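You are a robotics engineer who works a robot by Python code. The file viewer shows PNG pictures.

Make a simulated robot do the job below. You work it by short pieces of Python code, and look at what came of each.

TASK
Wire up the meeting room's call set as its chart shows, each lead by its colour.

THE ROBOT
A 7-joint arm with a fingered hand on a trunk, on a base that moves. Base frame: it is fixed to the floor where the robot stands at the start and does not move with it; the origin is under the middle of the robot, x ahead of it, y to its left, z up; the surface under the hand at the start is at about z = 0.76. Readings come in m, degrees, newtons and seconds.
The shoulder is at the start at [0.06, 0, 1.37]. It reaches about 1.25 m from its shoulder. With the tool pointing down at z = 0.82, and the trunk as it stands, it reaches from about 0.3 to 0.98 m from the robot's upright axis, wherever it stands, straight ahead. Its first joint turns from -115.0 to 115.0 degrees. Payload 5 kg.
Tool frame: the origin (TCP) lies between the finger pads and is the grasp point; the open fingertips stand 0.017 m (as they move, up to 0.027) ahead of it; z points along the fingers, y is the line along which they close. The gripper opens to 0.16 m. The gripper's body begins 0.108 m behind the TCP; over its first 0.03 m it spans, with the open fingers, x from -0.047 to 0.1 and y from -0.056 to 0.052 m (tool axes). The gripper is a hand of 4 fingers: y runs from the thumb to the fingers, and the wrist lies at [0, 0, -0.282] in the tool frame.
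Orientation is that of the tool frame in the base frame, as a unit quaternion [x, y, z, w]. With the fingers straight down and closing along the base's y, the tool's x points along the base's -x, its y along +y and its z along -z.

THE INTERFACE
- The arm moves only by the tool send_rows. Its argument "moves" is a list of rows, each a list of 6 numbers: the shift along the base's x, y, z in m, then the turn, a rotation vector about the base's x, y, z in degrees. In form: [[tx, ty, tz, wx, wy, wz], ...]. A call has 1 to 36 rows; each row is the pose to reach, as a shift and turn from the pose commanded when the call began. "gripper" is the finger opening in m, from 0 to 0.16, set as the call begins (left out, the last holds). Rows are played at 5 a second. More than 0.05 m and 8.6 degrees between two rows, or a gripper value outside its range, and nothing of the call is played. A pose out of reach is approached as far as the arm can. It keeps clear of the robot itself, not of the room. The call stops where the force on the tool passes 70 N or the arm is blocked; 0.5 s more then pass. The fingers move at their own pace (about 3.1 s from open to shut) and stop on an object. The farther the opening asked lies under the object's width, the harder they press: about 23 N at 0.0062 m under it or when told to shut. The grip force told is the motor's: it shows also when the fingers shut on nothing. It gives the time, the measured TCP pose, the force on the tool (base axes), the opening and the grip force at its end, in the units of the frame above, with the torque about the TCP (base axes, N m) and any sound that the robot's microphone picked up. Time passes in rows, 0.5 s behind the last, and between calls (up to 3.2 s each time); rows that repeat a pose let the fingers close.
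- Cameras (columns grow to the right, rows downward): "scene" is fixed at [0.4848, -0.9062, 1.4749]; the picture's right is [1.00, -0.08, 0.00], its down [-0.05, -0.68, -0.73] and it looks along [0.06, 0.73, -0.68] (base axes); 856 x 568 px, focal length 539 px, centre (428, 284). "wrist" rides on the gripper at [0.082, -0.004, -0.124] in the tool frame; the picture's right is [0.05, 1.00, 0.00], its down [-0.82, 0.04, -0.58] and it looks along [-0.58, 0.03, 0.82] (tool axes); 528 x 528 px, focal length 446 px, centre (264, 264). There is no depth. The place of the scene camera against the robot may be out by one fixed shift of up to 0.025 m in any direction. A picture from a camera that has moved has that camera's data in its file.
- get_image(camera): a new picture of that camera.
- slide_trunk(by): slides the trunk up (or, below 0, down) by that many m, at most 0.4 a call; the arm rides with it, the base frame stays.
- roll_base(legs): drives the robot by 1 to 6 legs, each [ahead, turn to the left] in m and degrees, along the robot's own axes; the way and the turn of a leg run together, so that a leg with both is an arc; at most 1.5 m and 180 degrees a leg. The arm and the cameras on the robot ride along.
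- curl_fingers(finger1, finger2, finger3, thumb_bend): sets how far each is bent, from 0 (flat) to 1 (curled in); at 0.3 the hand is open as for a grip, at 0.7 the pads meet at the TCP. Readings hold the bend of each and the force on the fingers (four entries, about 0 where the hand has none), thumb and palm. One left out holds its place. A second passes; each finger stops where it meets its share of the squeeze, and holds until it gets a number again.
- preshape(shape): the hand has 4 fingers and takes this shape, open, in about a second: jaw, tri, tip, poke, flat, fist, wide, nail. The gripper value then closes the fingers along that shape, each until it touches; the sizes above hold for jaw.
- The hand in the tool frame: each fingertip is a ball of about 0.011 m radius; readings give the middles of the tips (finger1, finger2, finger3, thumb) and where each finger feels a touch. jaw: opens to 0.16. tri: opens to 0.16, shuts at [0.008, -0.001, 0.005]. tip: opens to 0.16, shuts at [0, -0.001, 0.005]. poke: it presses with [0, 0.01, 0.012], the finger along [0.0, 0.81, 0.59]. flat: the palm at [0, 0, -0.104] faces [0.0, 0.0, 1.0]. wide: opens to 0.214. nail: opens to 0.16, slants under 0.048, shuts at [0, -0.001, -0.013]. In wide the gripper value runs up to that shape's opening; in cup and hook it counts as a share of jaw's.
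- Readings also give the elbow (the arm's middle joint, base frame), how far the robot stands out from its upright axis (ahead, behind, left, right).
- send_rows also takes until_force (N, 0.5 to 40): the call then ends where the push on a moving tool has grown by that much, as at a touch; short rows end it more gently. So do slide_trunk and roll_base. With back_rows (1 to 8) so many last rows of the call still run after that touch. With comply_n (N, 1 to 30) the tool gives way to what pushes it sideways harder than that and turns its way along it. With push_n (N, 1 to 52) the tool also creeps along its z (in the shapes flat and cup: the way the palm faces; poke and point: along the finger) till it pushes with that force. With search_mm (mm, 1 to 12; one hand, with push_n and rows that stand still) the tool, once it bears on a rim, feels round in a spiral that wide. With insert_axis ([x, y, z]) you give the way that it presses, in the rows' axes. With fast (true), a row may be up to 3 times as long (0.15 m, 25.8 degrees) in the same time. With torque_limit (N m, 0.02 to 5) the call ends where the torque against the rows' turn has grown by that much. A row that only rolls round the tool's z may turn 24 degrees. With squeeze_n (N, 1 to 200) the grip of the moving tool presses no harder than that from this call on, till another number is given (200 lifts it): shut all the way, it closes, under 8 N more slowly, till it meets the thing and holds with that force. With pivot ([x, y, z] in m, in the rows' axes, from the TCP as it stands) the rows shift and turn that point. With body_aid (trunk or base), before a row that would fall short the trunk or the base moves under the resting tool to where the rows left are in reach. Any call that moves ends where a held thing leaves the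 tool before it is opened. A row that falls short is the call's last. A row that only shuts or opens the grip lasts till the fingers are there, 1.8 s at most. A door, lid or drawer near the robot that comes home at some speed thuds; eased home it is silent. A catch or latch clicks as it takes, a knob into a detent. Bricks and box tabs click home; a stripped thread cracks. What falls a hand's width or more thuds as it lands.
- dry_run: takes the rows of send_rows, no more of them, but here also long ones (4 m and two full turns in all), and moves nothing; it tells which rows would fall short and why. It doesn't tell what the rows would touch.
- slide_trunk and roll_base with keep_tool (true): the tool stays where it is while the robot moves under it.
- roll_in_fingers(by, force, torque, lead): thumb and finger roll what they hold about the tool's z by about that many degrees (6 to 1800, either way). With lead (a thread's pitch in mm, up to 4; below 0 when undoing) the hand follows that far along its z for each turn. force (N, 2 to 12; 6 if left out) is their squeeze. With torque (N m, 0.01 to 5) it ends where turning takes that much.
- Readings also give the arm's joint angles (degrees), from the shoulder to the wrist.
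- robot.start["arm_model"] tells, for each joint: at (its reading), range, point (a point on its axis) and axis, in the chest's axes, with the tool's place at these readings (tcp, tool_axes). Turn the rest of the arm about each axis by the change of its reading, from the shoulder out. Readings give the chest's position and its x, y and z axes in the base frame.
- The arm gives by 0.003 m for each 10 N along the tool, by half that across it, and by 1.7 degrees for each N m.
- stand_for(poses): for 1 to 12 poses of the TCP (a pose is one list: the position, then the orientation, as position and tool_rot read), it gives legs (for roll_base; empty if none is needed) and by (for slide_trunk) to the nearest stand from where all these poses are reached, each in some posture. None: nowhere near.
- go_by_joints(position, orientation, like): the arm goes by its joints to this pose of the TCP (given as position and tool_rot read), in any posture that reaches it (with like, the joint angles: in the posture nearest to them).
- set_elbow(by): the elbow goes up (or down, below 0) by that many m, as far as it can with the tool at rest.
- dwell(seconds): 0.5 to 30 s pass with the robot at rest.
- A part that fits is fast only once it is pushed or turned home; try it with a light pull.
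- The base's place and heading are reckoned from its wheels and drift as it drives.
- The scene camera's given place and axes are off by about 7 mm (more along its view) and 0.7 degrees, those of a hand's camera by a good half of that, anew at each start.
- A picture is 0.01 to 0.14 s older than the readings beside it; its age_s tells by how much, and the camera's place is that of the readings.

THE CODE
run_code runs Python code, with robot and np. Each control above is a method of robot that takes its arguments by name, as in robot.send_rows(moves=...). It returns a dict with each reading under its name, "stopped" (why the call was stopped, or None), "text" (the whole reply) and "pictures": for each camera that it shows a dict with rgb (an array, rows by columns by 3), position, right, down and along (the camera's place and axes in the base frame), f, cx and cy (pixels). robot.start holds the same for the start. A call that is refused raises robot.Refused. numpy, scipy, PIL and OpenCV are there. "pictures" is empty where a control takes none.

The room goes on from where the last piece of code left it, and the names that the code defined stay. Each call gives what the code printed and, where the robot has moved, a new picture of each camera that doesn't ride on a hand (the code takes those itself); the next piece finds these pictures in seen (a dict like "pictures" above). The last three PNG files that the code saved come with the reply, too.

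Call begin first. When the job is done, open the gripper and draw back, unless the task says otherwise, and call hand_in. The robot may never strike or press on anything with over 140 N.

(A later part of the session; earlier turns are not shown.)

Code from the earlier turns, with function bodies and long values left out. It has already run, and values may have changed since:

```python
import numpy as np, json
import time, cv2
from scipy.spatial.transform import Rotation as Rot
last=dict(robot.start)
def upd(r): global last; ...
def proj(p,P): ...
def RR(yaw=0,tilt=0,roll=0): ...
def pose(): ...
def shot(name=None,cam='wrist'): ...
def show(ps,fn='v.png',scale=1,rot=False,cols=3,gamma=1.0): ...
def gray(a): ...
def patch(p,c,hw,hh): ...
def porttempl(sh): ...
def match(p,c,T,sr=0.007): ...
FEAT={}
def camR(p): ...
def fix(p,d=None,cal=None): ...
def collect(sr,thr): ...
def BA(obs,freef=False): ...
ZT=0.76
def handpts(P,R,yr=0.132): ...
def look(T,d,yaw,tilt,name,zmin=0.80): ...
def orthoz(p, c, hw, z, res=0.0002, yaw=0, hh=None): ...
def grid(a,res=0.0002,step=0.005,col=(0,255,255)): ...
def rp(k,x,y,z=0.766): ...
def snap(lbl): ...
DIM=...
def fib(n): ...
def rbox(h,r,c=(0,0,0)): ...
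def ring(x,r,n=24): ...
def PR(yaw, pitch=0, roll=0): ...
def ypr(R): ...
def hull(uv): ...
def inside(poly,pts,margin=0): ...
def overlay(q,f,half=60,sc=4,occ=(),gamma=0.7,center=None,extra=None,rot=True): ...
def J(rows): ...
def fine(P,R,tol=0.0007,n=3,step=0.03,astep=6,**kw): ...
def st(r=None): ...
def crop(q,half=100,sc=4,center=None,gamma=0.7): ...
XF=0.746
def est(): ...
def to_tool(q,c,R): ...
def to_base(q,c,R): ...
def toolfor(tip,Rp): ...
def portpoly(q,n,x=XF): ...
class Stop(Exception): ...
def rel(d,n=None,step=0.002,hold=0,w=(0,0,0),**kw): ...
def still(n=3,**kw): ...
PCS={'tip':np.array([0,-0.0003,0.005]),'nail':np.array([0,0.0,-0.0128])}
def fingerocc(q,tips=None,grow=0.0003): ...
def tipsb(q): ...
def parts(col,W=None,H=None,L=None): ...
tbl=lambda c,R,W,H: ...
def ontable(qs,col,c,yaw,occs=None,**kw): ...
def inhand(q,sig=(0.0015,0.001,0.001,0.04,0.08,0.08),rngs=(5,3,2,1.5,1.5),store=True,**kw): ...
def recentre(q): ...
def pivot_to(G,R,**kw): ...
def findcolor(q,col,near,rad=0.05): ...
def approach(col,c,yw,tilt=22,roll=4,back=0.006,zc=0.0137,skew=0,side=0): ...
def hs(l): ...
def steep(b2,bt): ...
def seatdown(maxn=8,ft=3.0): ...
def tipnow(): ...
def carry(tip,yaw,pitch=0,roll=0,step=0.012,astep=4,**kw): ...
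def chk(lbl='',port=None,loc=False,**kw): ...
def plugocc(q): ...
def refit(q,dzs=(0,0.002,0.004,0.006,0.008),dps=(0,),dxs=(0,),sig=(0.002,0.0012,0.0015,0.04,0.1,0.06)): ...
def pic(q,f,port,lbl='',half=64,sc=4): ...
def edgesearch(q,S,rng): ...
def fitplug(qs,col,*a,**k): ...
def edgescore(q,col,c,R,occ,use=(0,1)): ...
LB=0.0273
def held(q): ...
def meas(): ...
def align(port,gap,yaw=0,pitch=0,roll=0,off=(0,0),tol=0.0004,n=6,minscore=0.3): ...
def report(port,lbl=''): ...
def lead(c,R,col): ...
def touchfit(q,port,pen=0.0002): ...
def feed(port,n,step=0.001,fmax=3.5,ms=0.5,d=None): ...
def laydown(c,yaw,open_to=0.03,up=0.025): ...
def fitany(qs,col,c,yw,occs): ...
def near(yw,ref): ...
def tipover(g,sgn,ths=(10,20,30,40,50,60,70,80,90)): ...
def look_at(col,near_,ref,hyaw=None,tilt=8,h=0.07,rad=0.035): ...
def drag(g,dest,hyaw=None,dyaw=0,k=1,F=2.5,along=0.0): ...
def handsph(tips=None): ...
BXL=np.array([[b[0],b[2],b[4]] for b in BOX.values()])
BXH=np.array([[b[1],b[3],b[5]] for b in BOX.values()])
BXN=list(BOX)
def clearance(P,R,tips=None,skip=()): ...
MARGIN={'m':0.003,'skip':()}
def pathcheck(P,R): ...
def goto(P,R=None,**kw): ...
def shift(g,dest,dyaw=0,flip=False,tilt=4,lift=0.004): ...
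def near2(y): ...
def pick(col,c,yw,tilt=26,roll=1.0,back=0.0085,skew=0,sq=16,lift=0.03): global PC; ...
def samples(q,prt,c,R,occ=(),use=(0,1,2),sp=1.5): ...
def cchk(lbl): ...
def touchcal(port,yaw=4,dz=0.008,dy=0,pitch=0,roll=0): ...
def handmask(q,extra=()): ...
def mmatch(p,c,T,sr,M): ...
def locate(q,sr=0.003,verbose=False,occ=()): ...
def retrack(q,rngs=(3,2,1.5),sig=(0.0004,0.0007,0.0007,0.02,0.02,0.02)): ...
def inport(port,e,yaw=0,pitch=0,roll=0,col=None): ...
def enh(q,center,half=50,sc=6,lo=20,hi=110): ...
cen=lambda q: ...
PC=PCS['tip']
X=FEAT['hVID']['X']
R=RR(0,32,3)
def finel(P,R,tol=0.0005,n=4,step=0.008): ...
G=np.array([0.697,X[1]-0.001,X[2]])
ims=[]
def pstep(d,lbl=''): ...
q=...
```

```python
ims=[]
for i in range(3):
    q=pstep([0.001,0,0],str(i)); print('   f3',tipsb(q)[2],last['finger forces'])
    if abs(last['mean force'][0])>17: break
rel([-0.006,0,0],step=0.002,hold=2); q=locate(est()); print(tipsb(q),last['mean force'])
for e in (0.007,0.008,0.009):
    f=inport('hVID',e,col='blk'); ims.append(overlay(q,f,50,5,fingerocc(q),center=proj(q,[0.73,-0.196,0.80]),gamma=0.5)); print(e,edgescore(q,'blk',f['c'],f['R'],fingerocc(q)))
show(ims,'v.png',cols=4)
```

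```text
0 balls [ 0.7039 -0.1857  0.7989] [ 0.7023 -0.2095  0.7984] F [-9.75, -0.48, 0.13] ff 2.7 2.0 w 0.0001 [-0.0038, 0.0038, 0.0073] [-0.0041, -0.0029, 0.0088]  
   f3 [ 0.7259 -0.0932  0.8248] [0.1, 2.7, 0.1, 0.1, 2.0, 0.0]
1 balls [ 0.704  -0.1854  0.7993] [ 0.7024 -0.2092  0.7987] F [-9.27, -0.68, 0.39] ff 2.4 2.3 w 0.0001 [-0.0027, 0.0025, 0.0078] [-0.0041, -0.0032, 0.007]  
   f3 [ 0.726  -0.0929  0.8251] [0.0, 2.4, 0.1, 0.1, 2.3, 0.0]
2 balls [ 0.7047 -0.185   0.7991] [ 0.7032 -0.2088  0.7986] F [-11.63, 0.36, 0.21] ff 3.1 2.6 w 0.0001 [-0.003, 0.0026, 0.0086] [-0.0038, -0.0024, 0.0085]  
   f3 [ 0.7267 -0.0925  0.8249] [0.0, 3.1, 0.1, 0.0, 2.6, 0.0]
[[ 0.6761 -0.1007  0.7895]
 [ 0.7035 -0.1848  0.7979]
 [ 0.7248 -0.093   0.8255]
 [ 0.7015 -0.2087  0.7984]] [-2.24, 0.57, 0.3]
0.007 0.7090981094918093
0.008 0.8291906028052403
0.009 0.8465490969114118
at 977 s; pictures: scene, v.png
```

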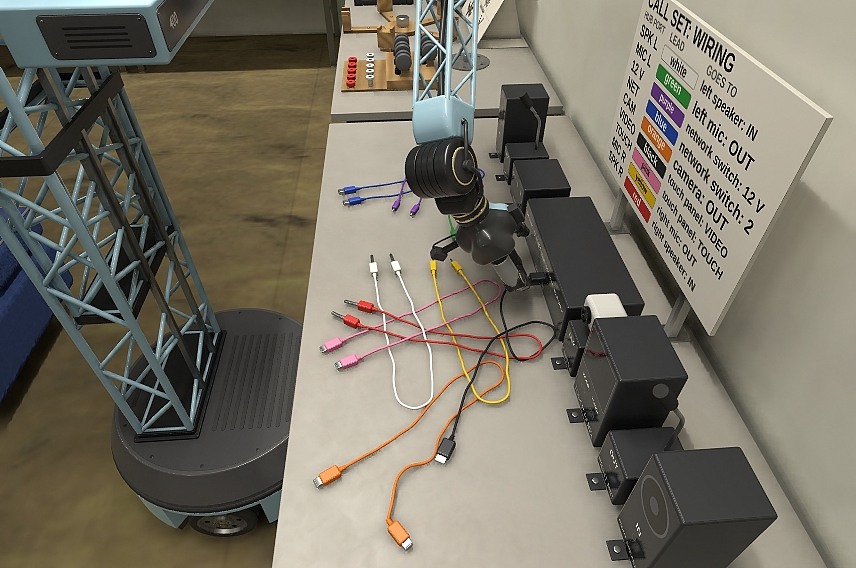

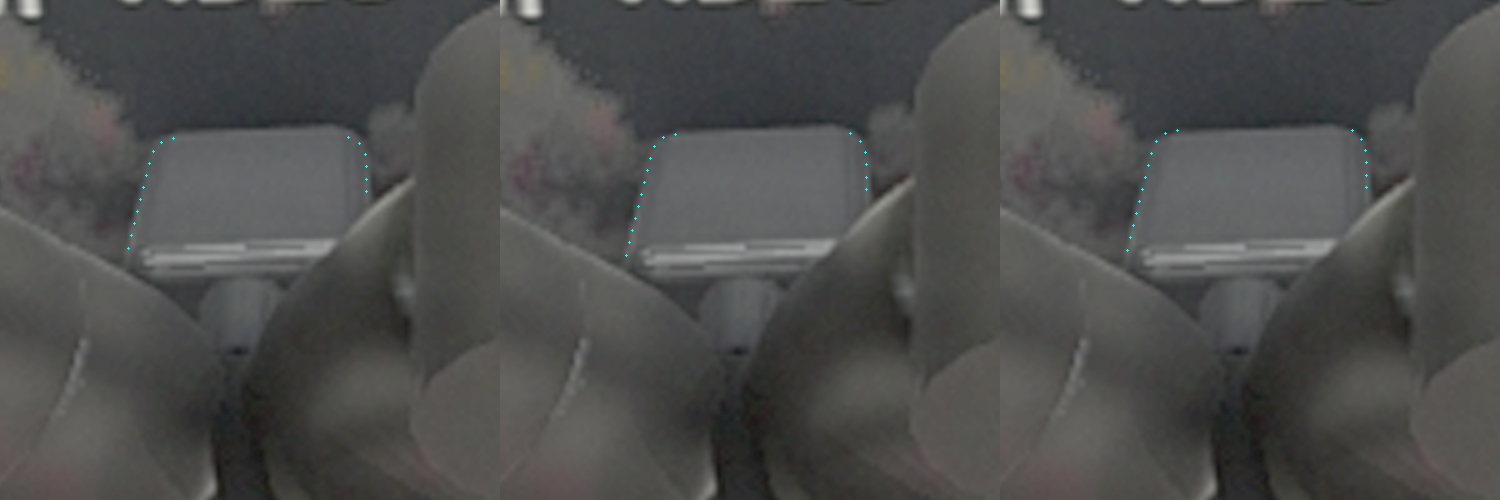

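```python
ims=[]
rel([-0.003,0,0],step=0.002,hold=1)
still(5,gripper=0.011); q=locate(est()); tb=tipsb(q); print(tb,last['mean force'],last['finger forces'])
mid=0.5*(tb[1]+tb[3]); d=np.array([0.7085,-0.196-0.0006,0.7995])-mid; print(d)
rel(d,step=0.002,hold=3); q=locate(est()); tb=tipsb(q); print(tb,last['mean force'],last['finger forces'])
still(8,gripper=0.0,squeeze_n=16); st(); q=locate(est()); print(tipsb(q),last['touch'])
ims.append(crop(q,60,4,center=proj(q,[0.725,-0.196,0.80]),gamma=0.5))
for i in range(4):
    q=pstep([-0.001,0,0],'pull')
    if last['mean force'][0]>3.5: break
ims.append(crop(q,60,4,center=proj(q,[0.725,-0.196,0.80]),gamma=0.5))
show(ims,'v.png',cols=4)
```

```text
[[ 0.6636 -0.0744  0.8052]
 [ 0.6996 -0.1812  0.7985]
 [ 0.7171 -0.0807  0.8329]
 [ 0.6984 -0.2146  0.7981]] [1.1, 0.14, 0.19] [0.1, 0.0, 0.0, 0.1, 0.0, 0.1]
[0.0095 0.0013 0.0012]
[[ 0.6729 -0.0729  0.806 ]
 [ 0.7087 -0.1797  0.7994]
 [ 0.7257 -0.0781  0.8354]
 [ 0.7075 -0.2131  0.799 ]] [-0.1, 0.0, -0.06] [0.1, 0.0, 0.1, 0.0, 0.2, 0.0]
t 982.9 pos [0.7045, -0.1956, 0.8045] F [-1.85, -0.06, 0.19] w 0.0018 gf 16.1 ff [0.0, 9.2, 0.0, 0.0, 9.2, 0.1] tips [-0.0001, 0.0111, 0.0053] [0.0003, -0.0131, 0.0043] b [0.23, 0.7, 0.17, 0.69] | touch: [-, [-0.0025, 0.0043, 0.0072], -, [-0.0025, -0.0037, 0.0073]]
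[[ 0.6804 -0.095   0.7913]
 [ 0.7077 -0.1843  0.8004]
 [ 0.7295 -0.0896  0.8267]
 [ 0.7068 -0.2085  0.7997]] [None, [-0.0025, 0.0043, 0.0072], None, [-0.0025, -0.0037, 0.0073]]
pull balls [ 0.7085 -0.1846  0.8   ] [ 0.7068 -0.2084  0.8007] F [-1.86, -0.06, -0.24] ff 5.7 6.0 w 0.0009 [-0.0024, 0.0047, 0.0082] [-0.0019, -0.0057, 0.0077]  
pull balls [ 0.7069 -0.1845  0.8   ] [ 0.7066 -0.2082  0.8002] F [2.16, -0.35, -0.03] ff 6.4 6.9 w 0.0015 [-0.0016, 0.0048, 0.0082] [-0.0025, -0.0035, 0.007]  
pull balls [ 0.7068 -0.1845  0.7997] [ 0.7065 -0.2082  0.7999] F [5.12, -0.5, 0.14] ff 7.1 7.5 w 0.0014 [-0.0018, 0.0041, 0.0076] [-0.0009, -0.003, 0.0056]
at 986 s; pictures: scene, v.png
```

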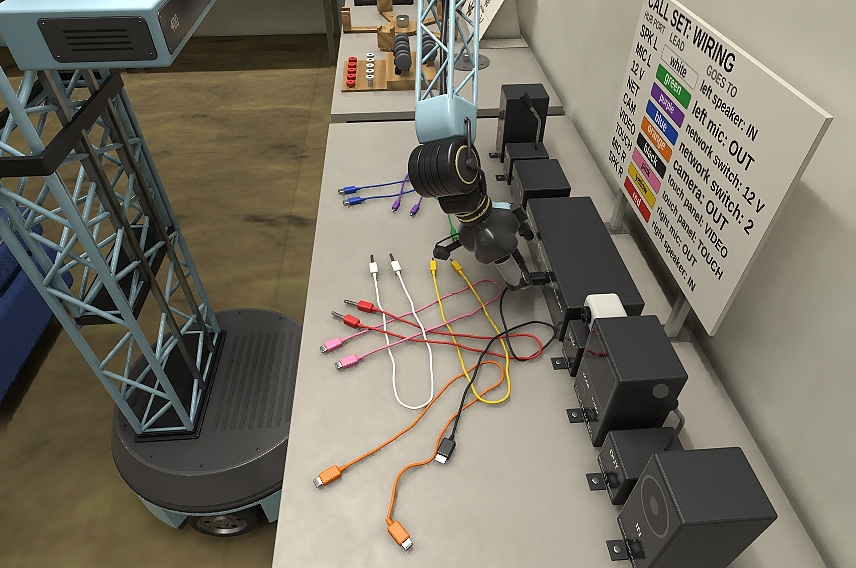

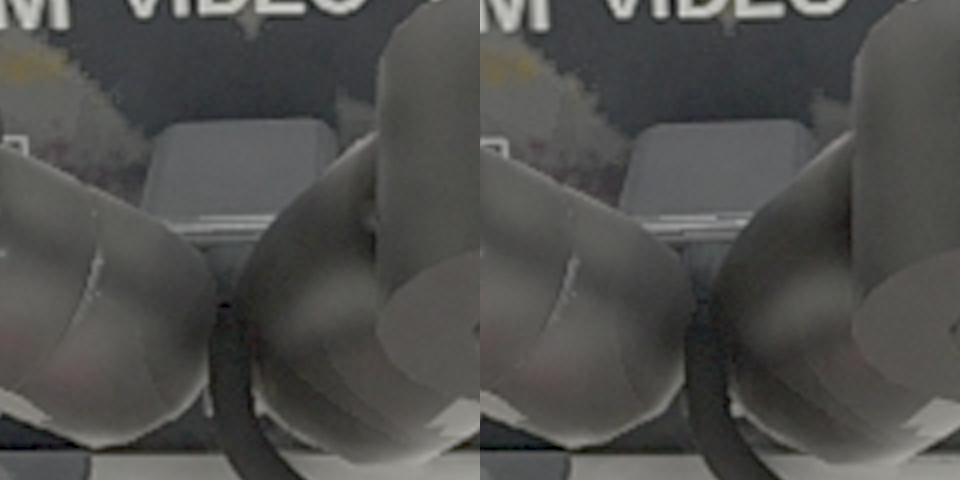

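```python
rel([0.0015,0,0],n=1,hold=1)
still(6,gripper=0.016,squeeze_n=200)
rel([-0.012,0,0.012],step=0.004); rel([-0.03,0,0.05],step=0.01,hold=2)
q=locate(est()); a=crop(q,100,3,center=proj(q,[0.725,-0.196,0.80]),gamma=0.55)
SEATED={}
def seated(port,col):
    global BXL,BXH,BXN
    X=FEAT[port]['X']; W,H=DIM[col][:2]; SEATED[port]=col
    BXL=np.r_[BXL,[[XF-LB,X[1]-W/2,X[2]-H/2],[XF-LB-0.01,X[1]-0.0035,X[2]-0.0035]]]; BXH=np.r_[BXH,[[XF,X[1]+W/2,X[2]+H/2],[XF-LB,X[1]+0.0035,X[2]+0.0035]]]; BXN=list(BXN)+['plug_'+port,'boot_'+port]
seated('hVID','blk'); print(BXN)
goto(np.array([0.56,-0.36,0.93]),RR(-50,10,0),step=0.03)
upd(robot.preshape(shape='nail')); PC=PCS['nail']; still(10,gripper=0.030)
q,g=look_at('blk',(0.538,-0.509),-128,rad=0.035)
show([a,q['rgb'][::-1,::-1],overlay(q,g,70,4,fingerocc(q))],'v.png',cols=3); st()
```

```text
['LS', 'LM', 'LMneck', 'SW', 'HUB', 'CAM', 'CAMh', 'TP', 'RM', 'RMneck', 'RS', 'CHART', 'plug_hVID', 'boot_hVID']
blk flat [ 0.5345 -0.5073  0.7657] [-119.8    0.     0.1] scores [np.float64(0.89), np.float64(0.4)]
t 1002.9 pos [0.5715, -0.4651, 0.8219] F [0.0, 0.05, -0.04] w 0.03 gf 0.1 ff [0.0, 0.0, 0.0, 0.0, 0.0, 0.1] tips [0.0008, 0.025, -0.0121] [0.0, -0.0282, -0.0141] b [0.01, 0.68, 0.02, 0.53] |
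at 1003 s; pictures: scene, v.png
```

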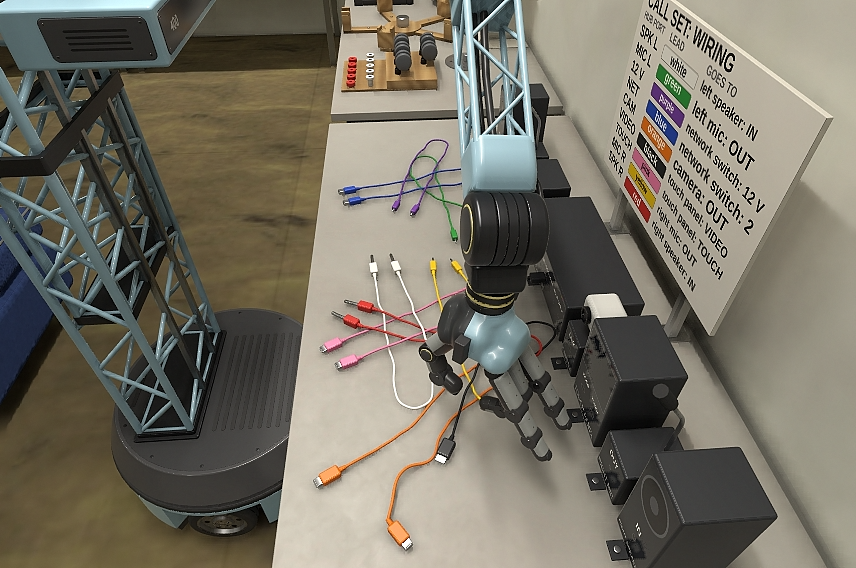

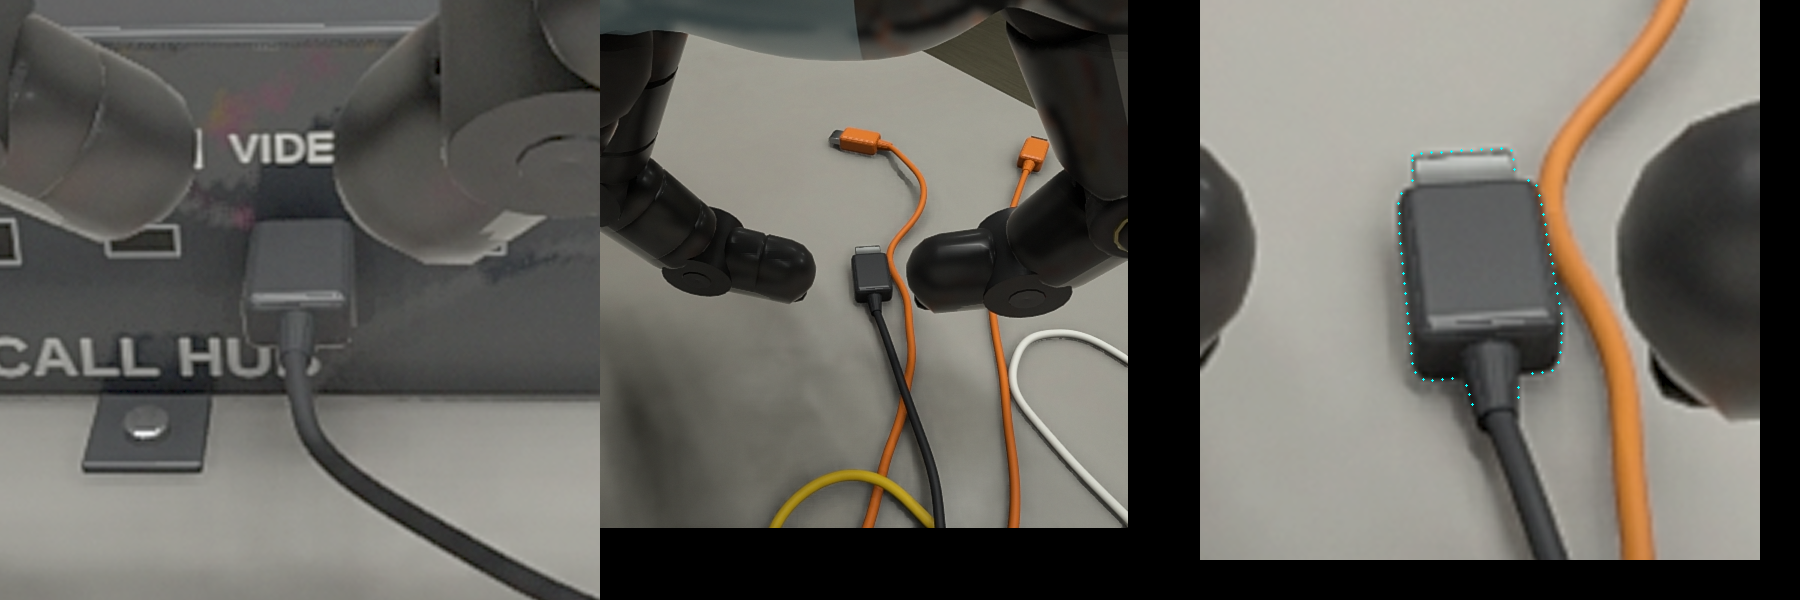

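```python
ims=[]
upd(robot.preshape(shape='tip')); PC=PCS['tip']; still(12,gripper=0.031)
shift(g,(0.559,-0.512),dyaw=12)
rel([0,0,0.02],step=0.01)
upd(robot.preshape(shape='nail')); PC=PCS['nail']; still(10,gripper=0.030)
q,g=look_at('blk',(0.559,-0.512),-108,rad=0.035)
show([q['rgb'][::-1,::-1],overlay(q,g,70,4,fingerocc(q))],'v.png',cols=3); st()
```

```text
blk flat [ 0.5343 -0.5073  0.7662] [-119.8   -0.     0. ] scores [np.float64(0.88), np.float64(0.3)]
heights [32.3 13.4 36.1 14.8]
grip [0.0, 10.8, 0.0, 0.0, 10.6, 0.0]
moved None [0.0, 10.6, 0.0, 0.0, 9.8, 0.0]
blk flat [ 0.5571 -0.511   0.7655] [-101.5   -0.2    0.2] scores [np.float64(0.93), np.float64(0.49)]
t 1031.4 pos [0.5751, -0.4589, 0.8184] F [0.03, 0.42, 0.17] w 0.0297 gf 0.2 ff [0.1, 0.0, 0.0, 0.0, 0.0, 0.0] tips [0.0003, 0.0253, -0.0121] [0.0001, -0.0278, -0.0146] b [0.03, 0.68, 0.01, 0.52] |
at 1031 s; pictures: scene, v.png
```

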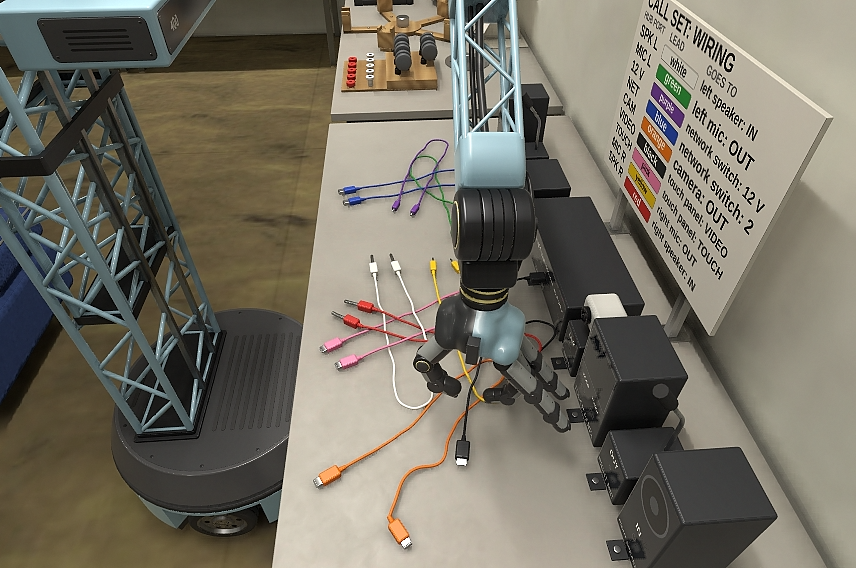

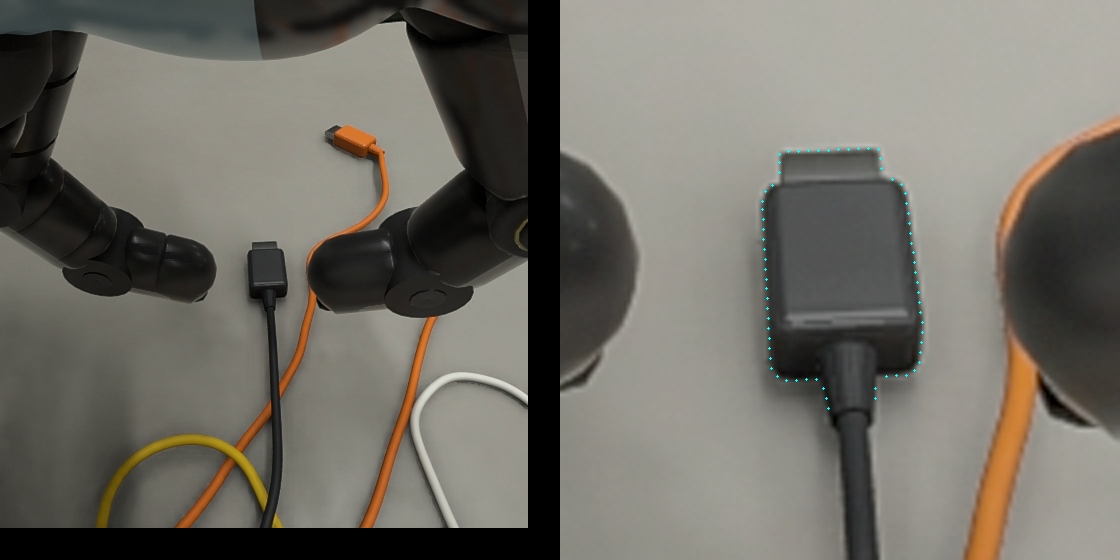

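```python
ims=[]
goto(pose()[0]+[-0.02,0,0.02],step=0.02)
upd(robot.preshape(shape='tip')); PC=PCS['tip']; still(12,gripper=0.031)
shift(g,(0.584,-0.506),dyaw=12)
rel([-0.03,0,0.02],step=0.01)
upd(robot.preshape(shape='nail')); PC=PCS['nail']; still(10,gripper=0.030)
q,g=look_at('blk',(0.584,-0.506),-90,hyaw=-105,rad=0.035)
show([q['rgb'][::-1,::-1],overlay(q,g,70,4,fingerocc(q)),orthoz(q,g['c'],0.08,ZT+0.002,res=0.0003)],'v.png',cols=3); st()
```

```text
blk flat [ 0.5572 -0.5107  0.7665] [-101.4   -0.1   -0. ] scores [np.float64(0.88), np.float64(0.29)]
heights [28.1 13.4 36.  15.4]
grip [0.1, 10.9, 0.0, 0.1, 10.9, 0.0]
moved None [0.1, 10.9, 0.0, 0.0, 10.3, 0.0]
goto None pos [ 0.5984 -0.4499  0.8187] err 0.0038 0.34 F [0.8, -0.7, 0.0]
blk flat [ 0.5832 -0.5119  0.7655] [-103.3   -0.    -0. ] scores [np.float64(0.41), np.float64(0.33)]
t 1063.8 pos [0.5984, -0.4499, 0.8187] F [0.27, 0.63, 0.17] w 0.0298 gf 0.1 ff [0.1, 0.0, 0.1, 0.1, 0.1, 0.0] tips [-0.0004, 0.0253, -0.0119] [0.0003, -0.0281, -0.0135] b [0.02, 0.68, 0.01, 0.53] |
at 1064 s; pictures: scene, v.png
```

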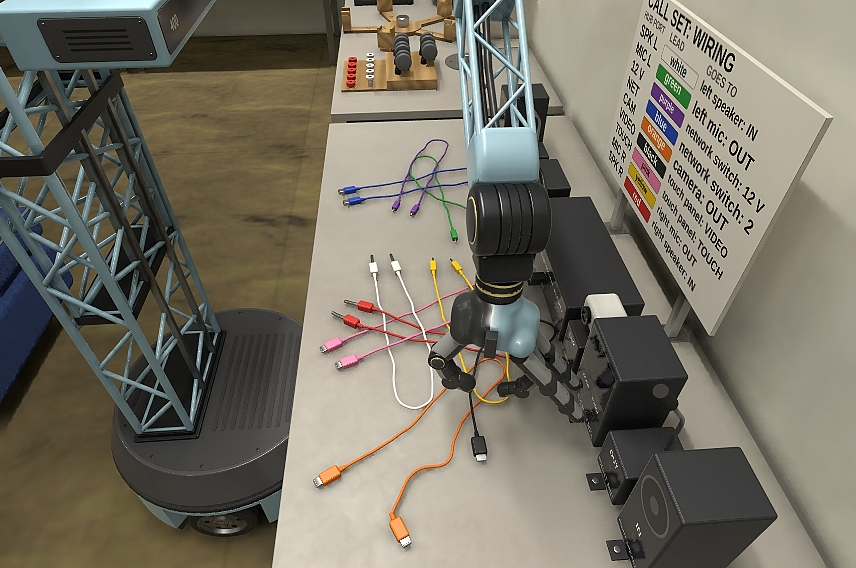

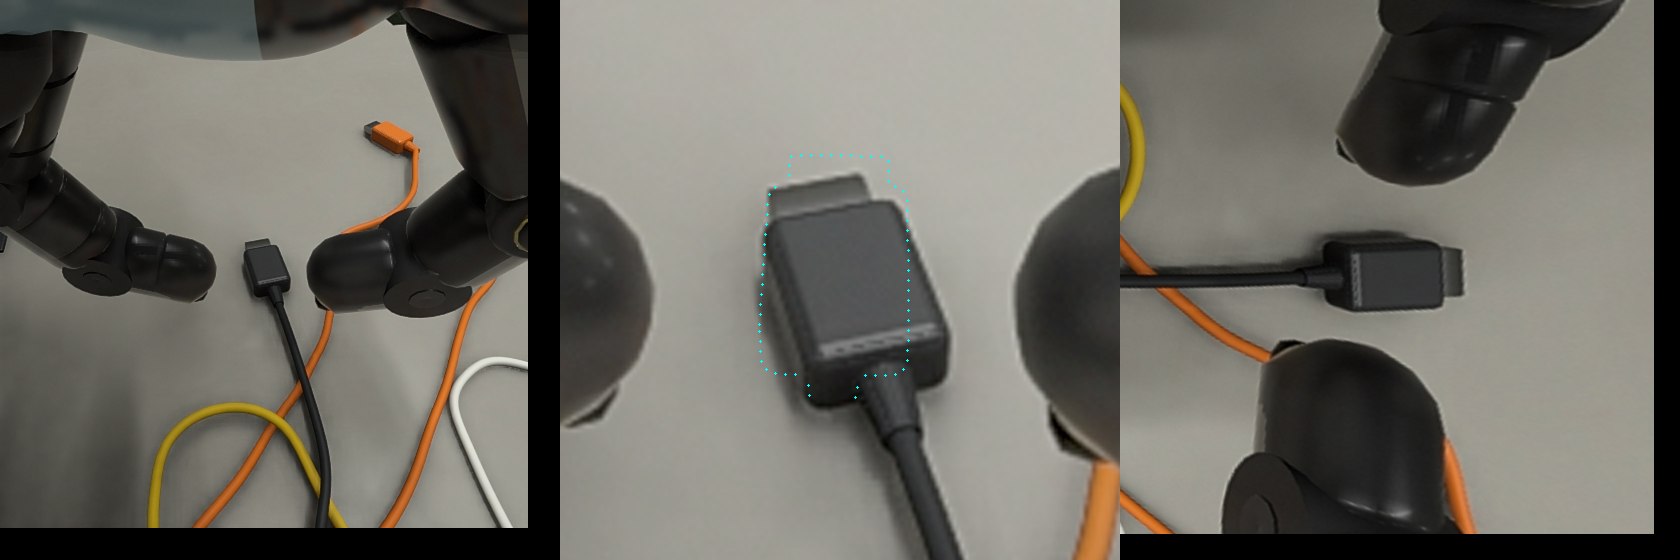

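```python
def bestfit(q,col,c,yws,dr=(0,),edge=False):
    out=[]; occ=fingerocc(q)
    for yw in yws:
        for dx in dr:
            for dy in dr:
                try: g=fitplug([q],col,[c[0]+dx,c[1]+dy,ZT+DIM[col][1]/2],PR(yw),[occ],sig=[0.004,0.004,0.0005,0.005,0.005,0.1],use=(0,1),rngs=(10,8,5,3,2,1.5))
                except Exception: continue
                g['score']=edgescore(q,col,g['c'],g['R'],occ); g['edge']=False; out.append(g)
    g=max(out,key=lambda g:g['score']); print(col,g['c'],ypr(g['R']).round(1),round(g['score'],2)); return g
g=bestfit(q,'blk',(0.581,-0.506),[-88],(-0.002,0.002))
def marks(a,c0,half,res,pts):
    a=np.ascontiguousarray(a); N=a.shape[0]//2
    for p,r in pts: cv2.circle(a,(int(N-(p[1]-c0[1])/res),int(N-(p[0]-c0[0])/res)),int(r/res),(0,255,255),1)
    return a
def landing(g,back=0.0085,op=None):
    W=DIM[g['col']][0]; op=op or W+0.01
    return [(g['c']+g['R']@[-back,op/2+0.011,0],0.011),(g['c']+g['R']@[-back,-op/2-0.0125,0],0.0125)]
s=shot(cam='scene')
rel([0,0.03,0.04],step=0.015,hold=3); q2=est()
show([overlay(q,g,70,4,fingerocc(q)),marks(orthoz(q2,g['c'],0.08,ZT+0.002,res=0.0003),g['c'],0.08,0.0003,landing(g))],'v.png',cols=3)
```

```text
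blk [ 0.5817 -0.507   0.7655] [-87.5  -0.1   0. ] 0.85
at 1065 s; pictures: scene, v.png
```

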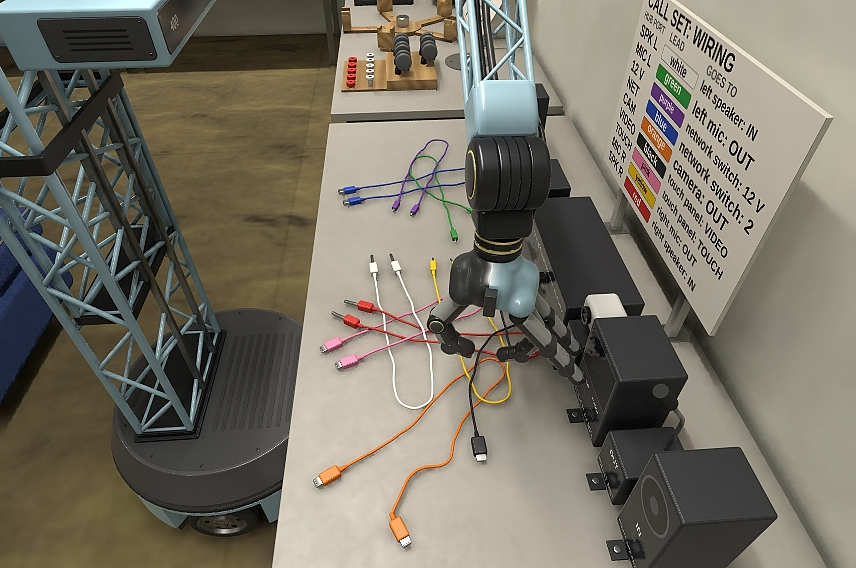

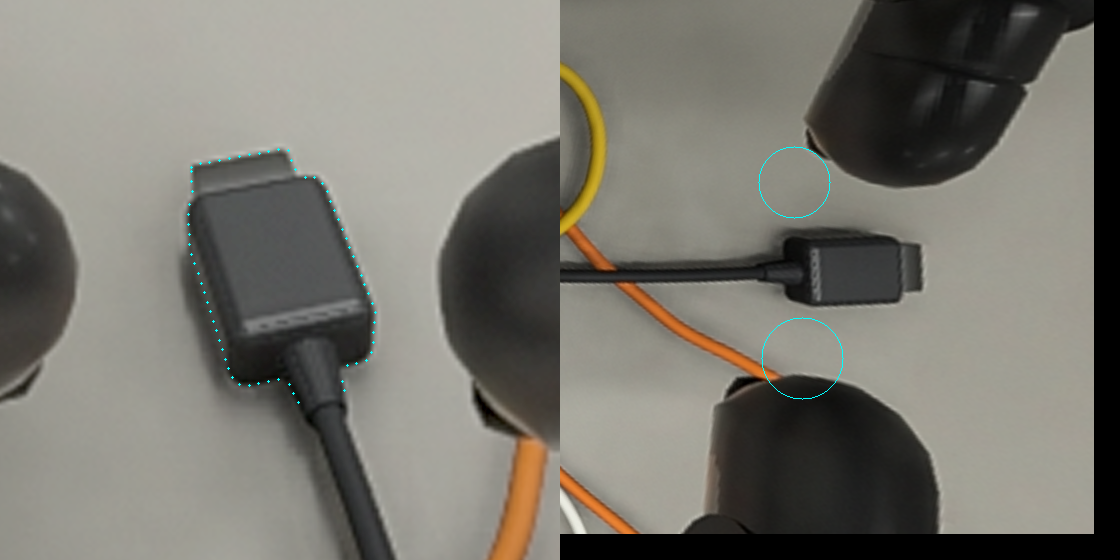

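```python
ims=[]
goto(pose()[0]+[-0.02,-0.02,0.0],step=0.02)
still(4,gripper=0.028)
R=RR(-87.5+6,26,1); G=np.r_[g['c'][:2],ZT+0.0133]+PR(-87.5)@[-0.0085,0,0]
print(clearance(G-R@PC,R),(np.array(last['fingertips'])@R.T+G-R@PC).round(3))
q,f=pick('blk',g['c'],-87.5,skew=6)
show(ims,'v.png',cols=3); st()
```

```text
(0.0266, 'f3', 'TP') [[ 0.7   -0.453  0.765]
 [ 0.605 -0.495  0.773]
 [ 0.708 -0.505  0.791]
 [ 0.555 -0.503  0.773]]
blk flat [ 0.5818 -0.5069  0.7663] [-87.8  -0.3  -0. ] scores [np.float64(0.86), np.float64(0.35)]
heights [ 8.6 14.5 33.6 13.2] [5.5, 0.1, 0.0, 0.0, 2.1, 0.0] [-0.8, 0.1, 9.1]
blk [ 0.5815 -0.5069  0.7664] [-87.7  -0.4  -0. ] rms 0.29 136
balls in plug [[-10.5, 24.6, 8.1], [-5.3, -26.1, 6.8]]
shut [7.3, 14.3, 0.0, 0.0, 13.9, 0.1] 0.0142
inhand tip [ 0.5844 -0.5283  0.7923] ypr [-85.    0.1  -4.4] rel hand [ -3.8 -25.9  -7.1] balls in plug [[-8.4, 18.7, 8.4], [-7.3, -20.6, 7.2]] rms 0.23 82
t 1084.3 pos [0.5823, -0.5031, 0.7885] F [-0.29, -0.09, -0.18] w 0.1366 gf 8.6 ff [0.1, 8.5, 0.1, 0.0, 8.3, 0.0] tips [0.0, 0.0198, -0.0112] [0.0, -0.0194, -0.014] b [0.0, 0.71, 0.01, 0.58] | touch: [-, [0.0004, 0.0117, -0.0101], -, [-0.0034, -0.009, -0.007]]
at 1084 s; pictures: scene, v.png
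```

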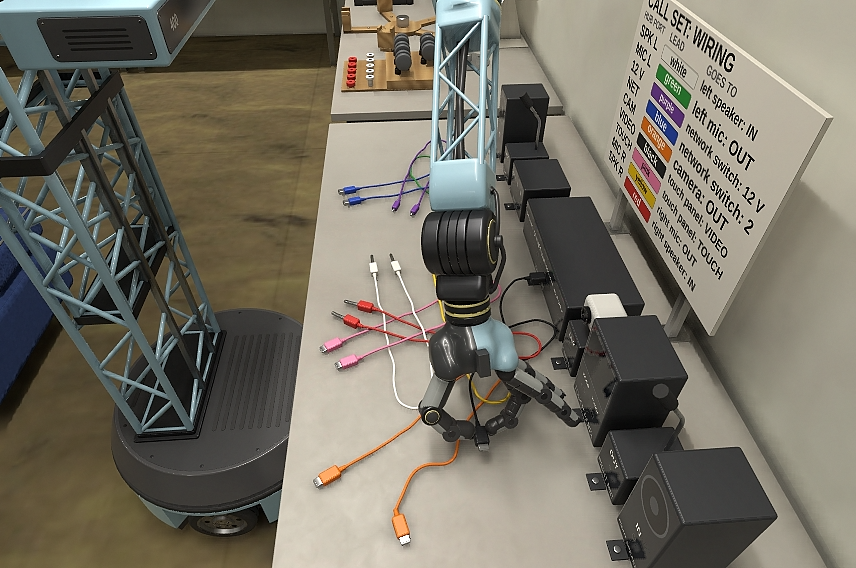

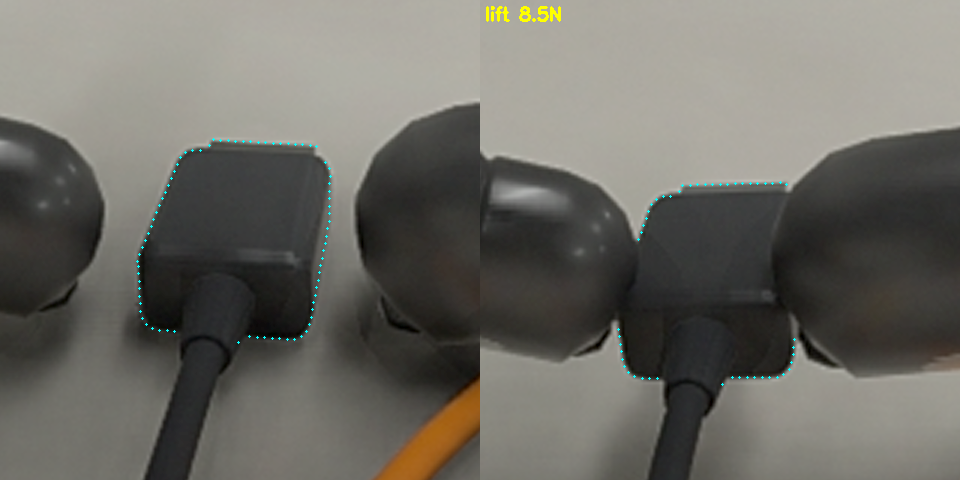

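```python
ims=[]
for tip,yw in [((0.60,-0.505,0.80),-60),((0.615,-0.48,0.803),-30),((0.65,-0.455,0.806),-5),((0.715,-0.442,0.8075),2)]:
    carry(tip,yw,hold=2,step=0.008,astep=3); s=cchk(str(yw))
    if s<0.5: break
q,f=chk('near',port='TV',use=(0,1),sig=(0.0004,0.0007,0.0007,0.02,0.02,0.02),rngs=(3,2,1.5))
show(ims,'v.png',cols=3); st()
```

```text
-60 0.9 [-0.1, -0.4, -0.3] 8.3 [0.0012, 0.0121, -0.0095] [-0.002, -0.0094, -0.0076]
-30 0.89 [-0.4, 0.7, 1.2] 8.5 [0.0003, 0.0114, -0.01] [-0.0024, -0.0096, -0.0066]
-5 0.84 [-0.8, 0.2, -0.4] 8.4 [0.0023, 0.0128, -0.0102] [-0.0024, -0.0093, -0.0078]
2 0.88 [0.0, -0.1, 0.2] 8.3 [0.0004, 0.0115, -0.0099] [-0.0016, -0.0084, -0.0063]
locate [('TV', 0.9), ('l_TV', 0.92), ('l_TT', 0.92)] d [-0.1 -0.3 -0.5] [ 0.    0.01 -0.01] res 0.13
inhand tip [ 0.717  -0.4423  0.8058] ypr [ 2.   1.  -0.5] rel hand [ -3.8 -25.2  -7.7] balls in plug [[-8.5, 18.6, 8.9], [-7.6, -19.7, 8.1]] rms 0.25 80
t 1093.8 pos [0.6923, -0.4427, 0.8024] F [0.34, -0.62, 0.07] w 0.1363 gf 8.3 ff [0.0, 8.3, 0.0, 0.0, 8.1, 0.1] tips [0.0, 0.0198, -0.0112] [-0.0001, -0.0183, -0.0147] b [0.0, 0.71, 0.01, 0.58] | touch: [-, [0.0004, 0.0115, -0.0099], -, [-0.0016, -0.0084, -0.0063]]
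at 1094 s; pictures: scene, v.png
```

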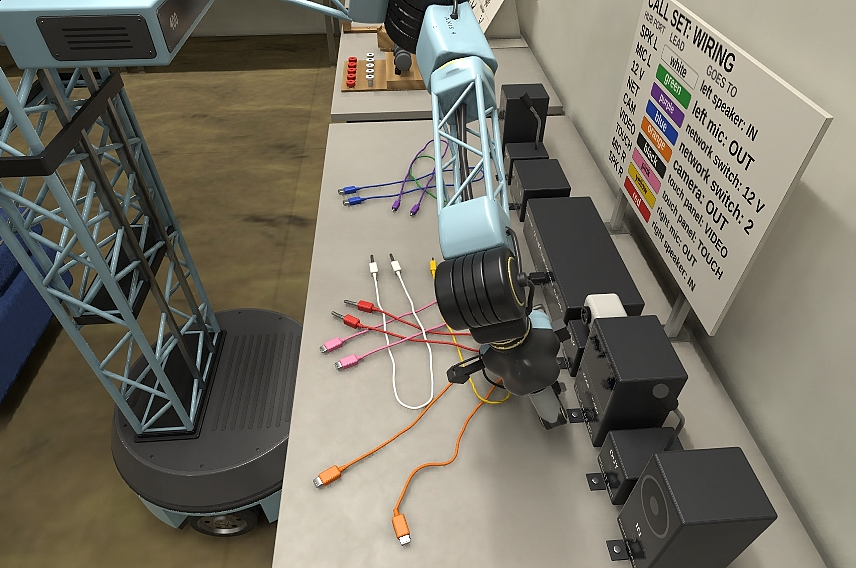

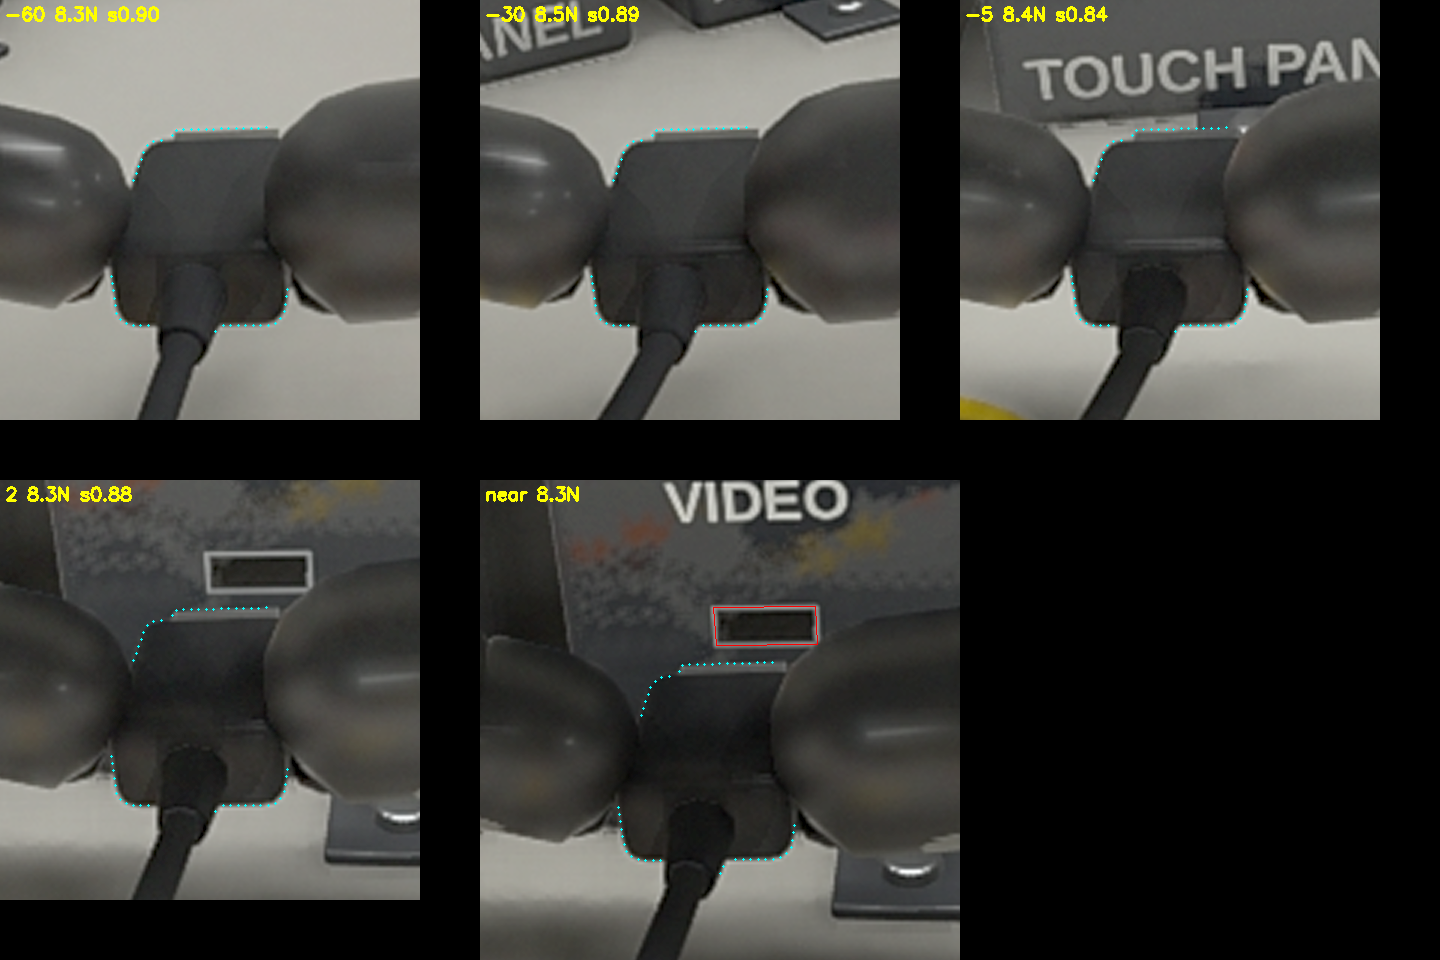

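```python
ims=[]
ok=touchcal('TV',yaw=1,dz=0.007); print(ok)
q,f=meas(); print('score',f['score']); f=retrack(q); 
q,f=align('TV',0.003,yaw=0.5,off=(0,0.0003)); report('TV','al')
show(ims,'v.png',cols=3)
```

```text
align 1 [-0.1 -0.1 -0.5] [ 0.4 -0.3 -0. ] score 0.73
 align 1 [0.6 0.6 0.3] [ 0.4 -0.3 -0. ] score 0.79
touch at -0.5 [-1.42, 0.37, -0.32] [-0.02, 0.02, 0.0] [0.1, 8.7, 0.1, 0.1, 8.2, 0.1] score 0.69 f3x 0.7425316811388001
shift along ray mm [ 0.6  0.1 -0.3]
True
score 0.7941364019953201
inhand tip [ 0.7427 -0.4419  0.8058] ypr [ 1.1 -0.  -1.1] rel hand [ -3.8 -25.   -8.6] balls in plug [[-8.7, 17.9, 8.8], [-8.2, -20.1, 8.1]] rms 0.31 76
 align 4 [-0.1 -0.4  0.4] [ 0.  -0.   0.3] score 0.71
al depth -2.9 dy 0.4 dz -0.1 ypr [ 0.2 -0.  -0. ] score 0.72 f3x 0.7412 F [-0.11, -0.08, 0.01] ff [0.1, 8.5, 0.1, 0.0, 8.4, 0.1]
at 1107 s; pictures: scene, v.png
```

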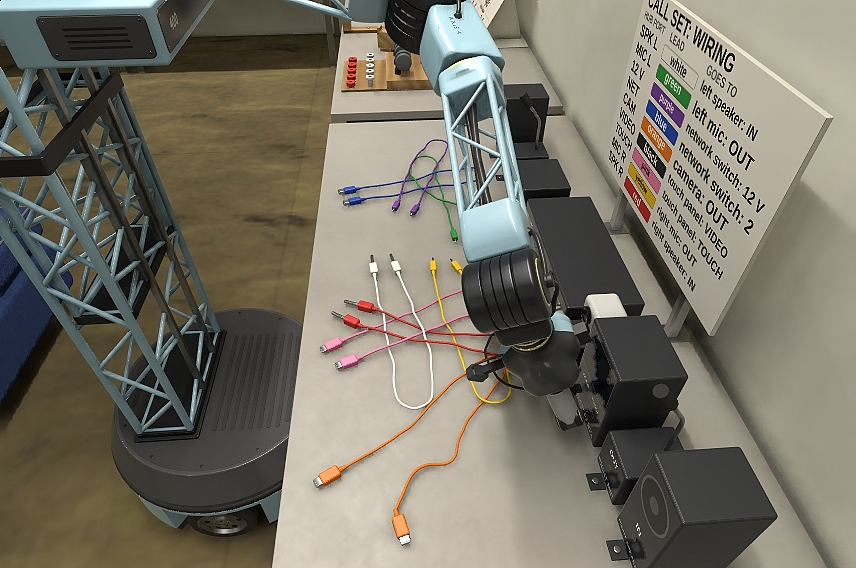

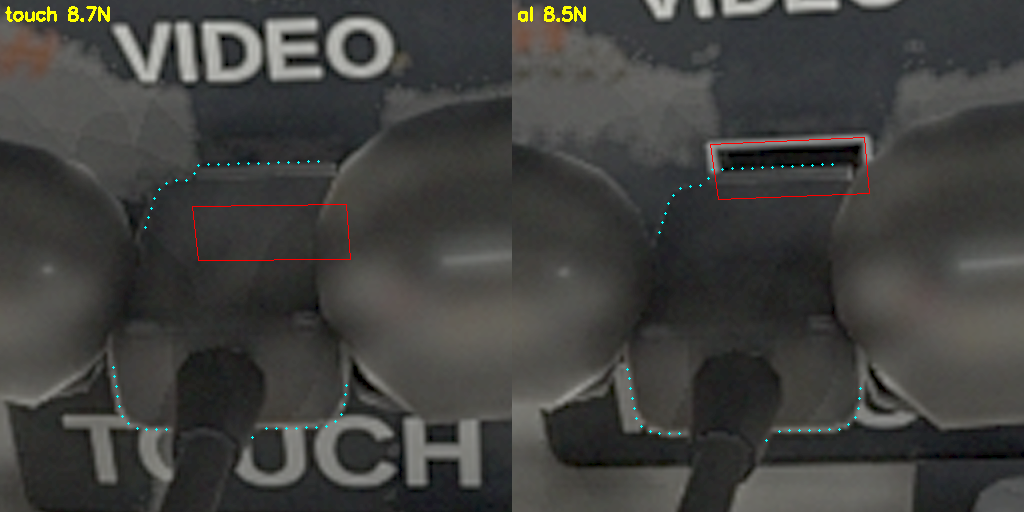

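```python
ims=[]
rel([0,-0.0003,0.0005],n=1,hold=1)
q,f=feed('TV',8,fmax=4,ms=0.4)
show(ims,'v.png',cols=3)
```

```text
depth -1.5 dy 0.3 dz 0.6 [0.11, -0.11, 0.07] Mz -0.02 [8.5, 0.0, 0.0, 8.3] score 0.73  
depth -1.2 dy 0.2 dz 0.4 [-0.27, -0.04, 0.08] Mz 0.0 [8.5, 0.0, 0.0, 8.3] score 0.72  
depth -0.3 dy 0.0 dz 0.2 [-0.02, 0.02, 0.4] Mz 0.01 [8.5, 0.1, 0.0, 7.9] score 0.48  
depth 0.6 dy 0.5 dz 0.6 [-1.0, -0.1, -0.63] Mz 0.02 [8.4, 0.1, 0.0, 8.2] score 0.80  
depth 1.1 dy 0.4 dz 0.5 [-1.79, 0.1, -0.2] Mz 0.0 [8.6, 0.0, 0.0, 8.1] score 0.84  
depth 1.8 dy 0.2 dz 1.0 [-2.53, 0.34, -0.1] Mz 0.03 [8.8, 0.0, 0.1, 8.0] score 0.78  
depth 2.2 dy 0.4 dz 1.2 [-2.68, -0.21, -0.05] Mz -0.01 [8.8, 0.0, 0.0, 8.2] score 0.65  
depth 2.9 dy -0.0 dz 1.3 [-4.65, 0.59, 0.38] Mz 0.04 [9.1, 0.2, 0.0, 7.9] score 0.44
at 1114 s; pictures: scene, v.png
```

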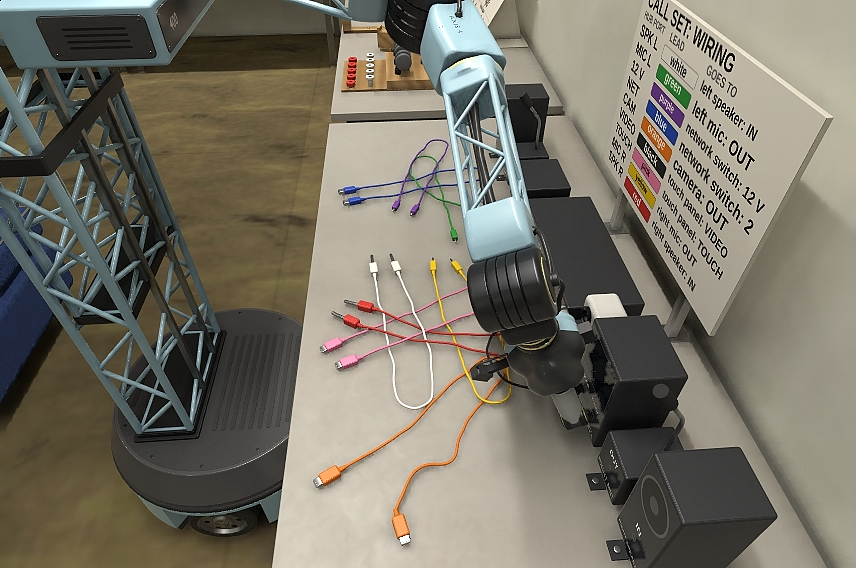

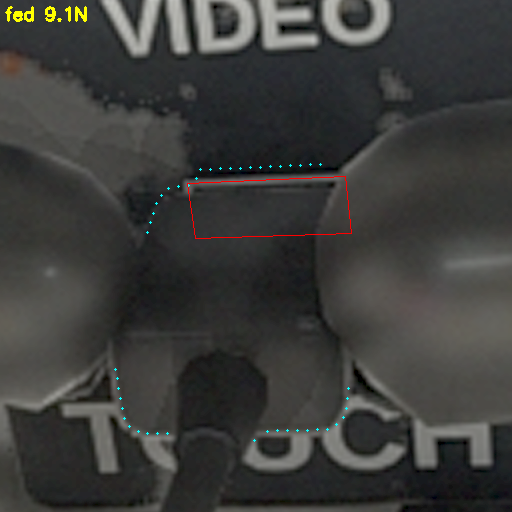

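```python
ims=[]
q,f=feed('TV',3,fmax=9.5,ms=0.0,d=[0.001,0,-0.0003])
q,f=feed('TV',3,fmax=9.5,ms=0.0,d=[0.001,0,-0.0001]) if abs(last['mean force'][0])<9.5 else (q,f)
show(ims,'v.png',cols=3); print(last['touch'],tipsb(q))
```

```text
depth 3.4 dy -0.1 dz 1.0 [-6.59, -0.13, 1.19] Mz 0.1 [9.1, 0.6, 0.0, 8.8] score 0.42  
depth 4.0 dy -0.1 dz 0.8 [-7.54, -1.04, 1.76] Mz 0.19 [7.9, 1.4, 0.0, 8.6] score 0.37  
depth 4.8 dy -0.2 dz 0.6 [-9.7, -0.17, 1.81] Mz 0.24 [8.3, 1.9, 0.0, 8.7] score 0.37  
[None, [0.0009, 0.0128, -0.0098], [-0.0379, 0.1256, -0.0114], [-0.0015, -0.0074, -0.0063]] [[ 0.682  -0.3203  0.8148]
 [ 0.7192 -0.425   0.809 ]
 [ 0.7375 -0.3201  0.8385]
 [ 0.7202 -0.4629  0.8083]]
at 1117 s; pictures: scene, v.png
```

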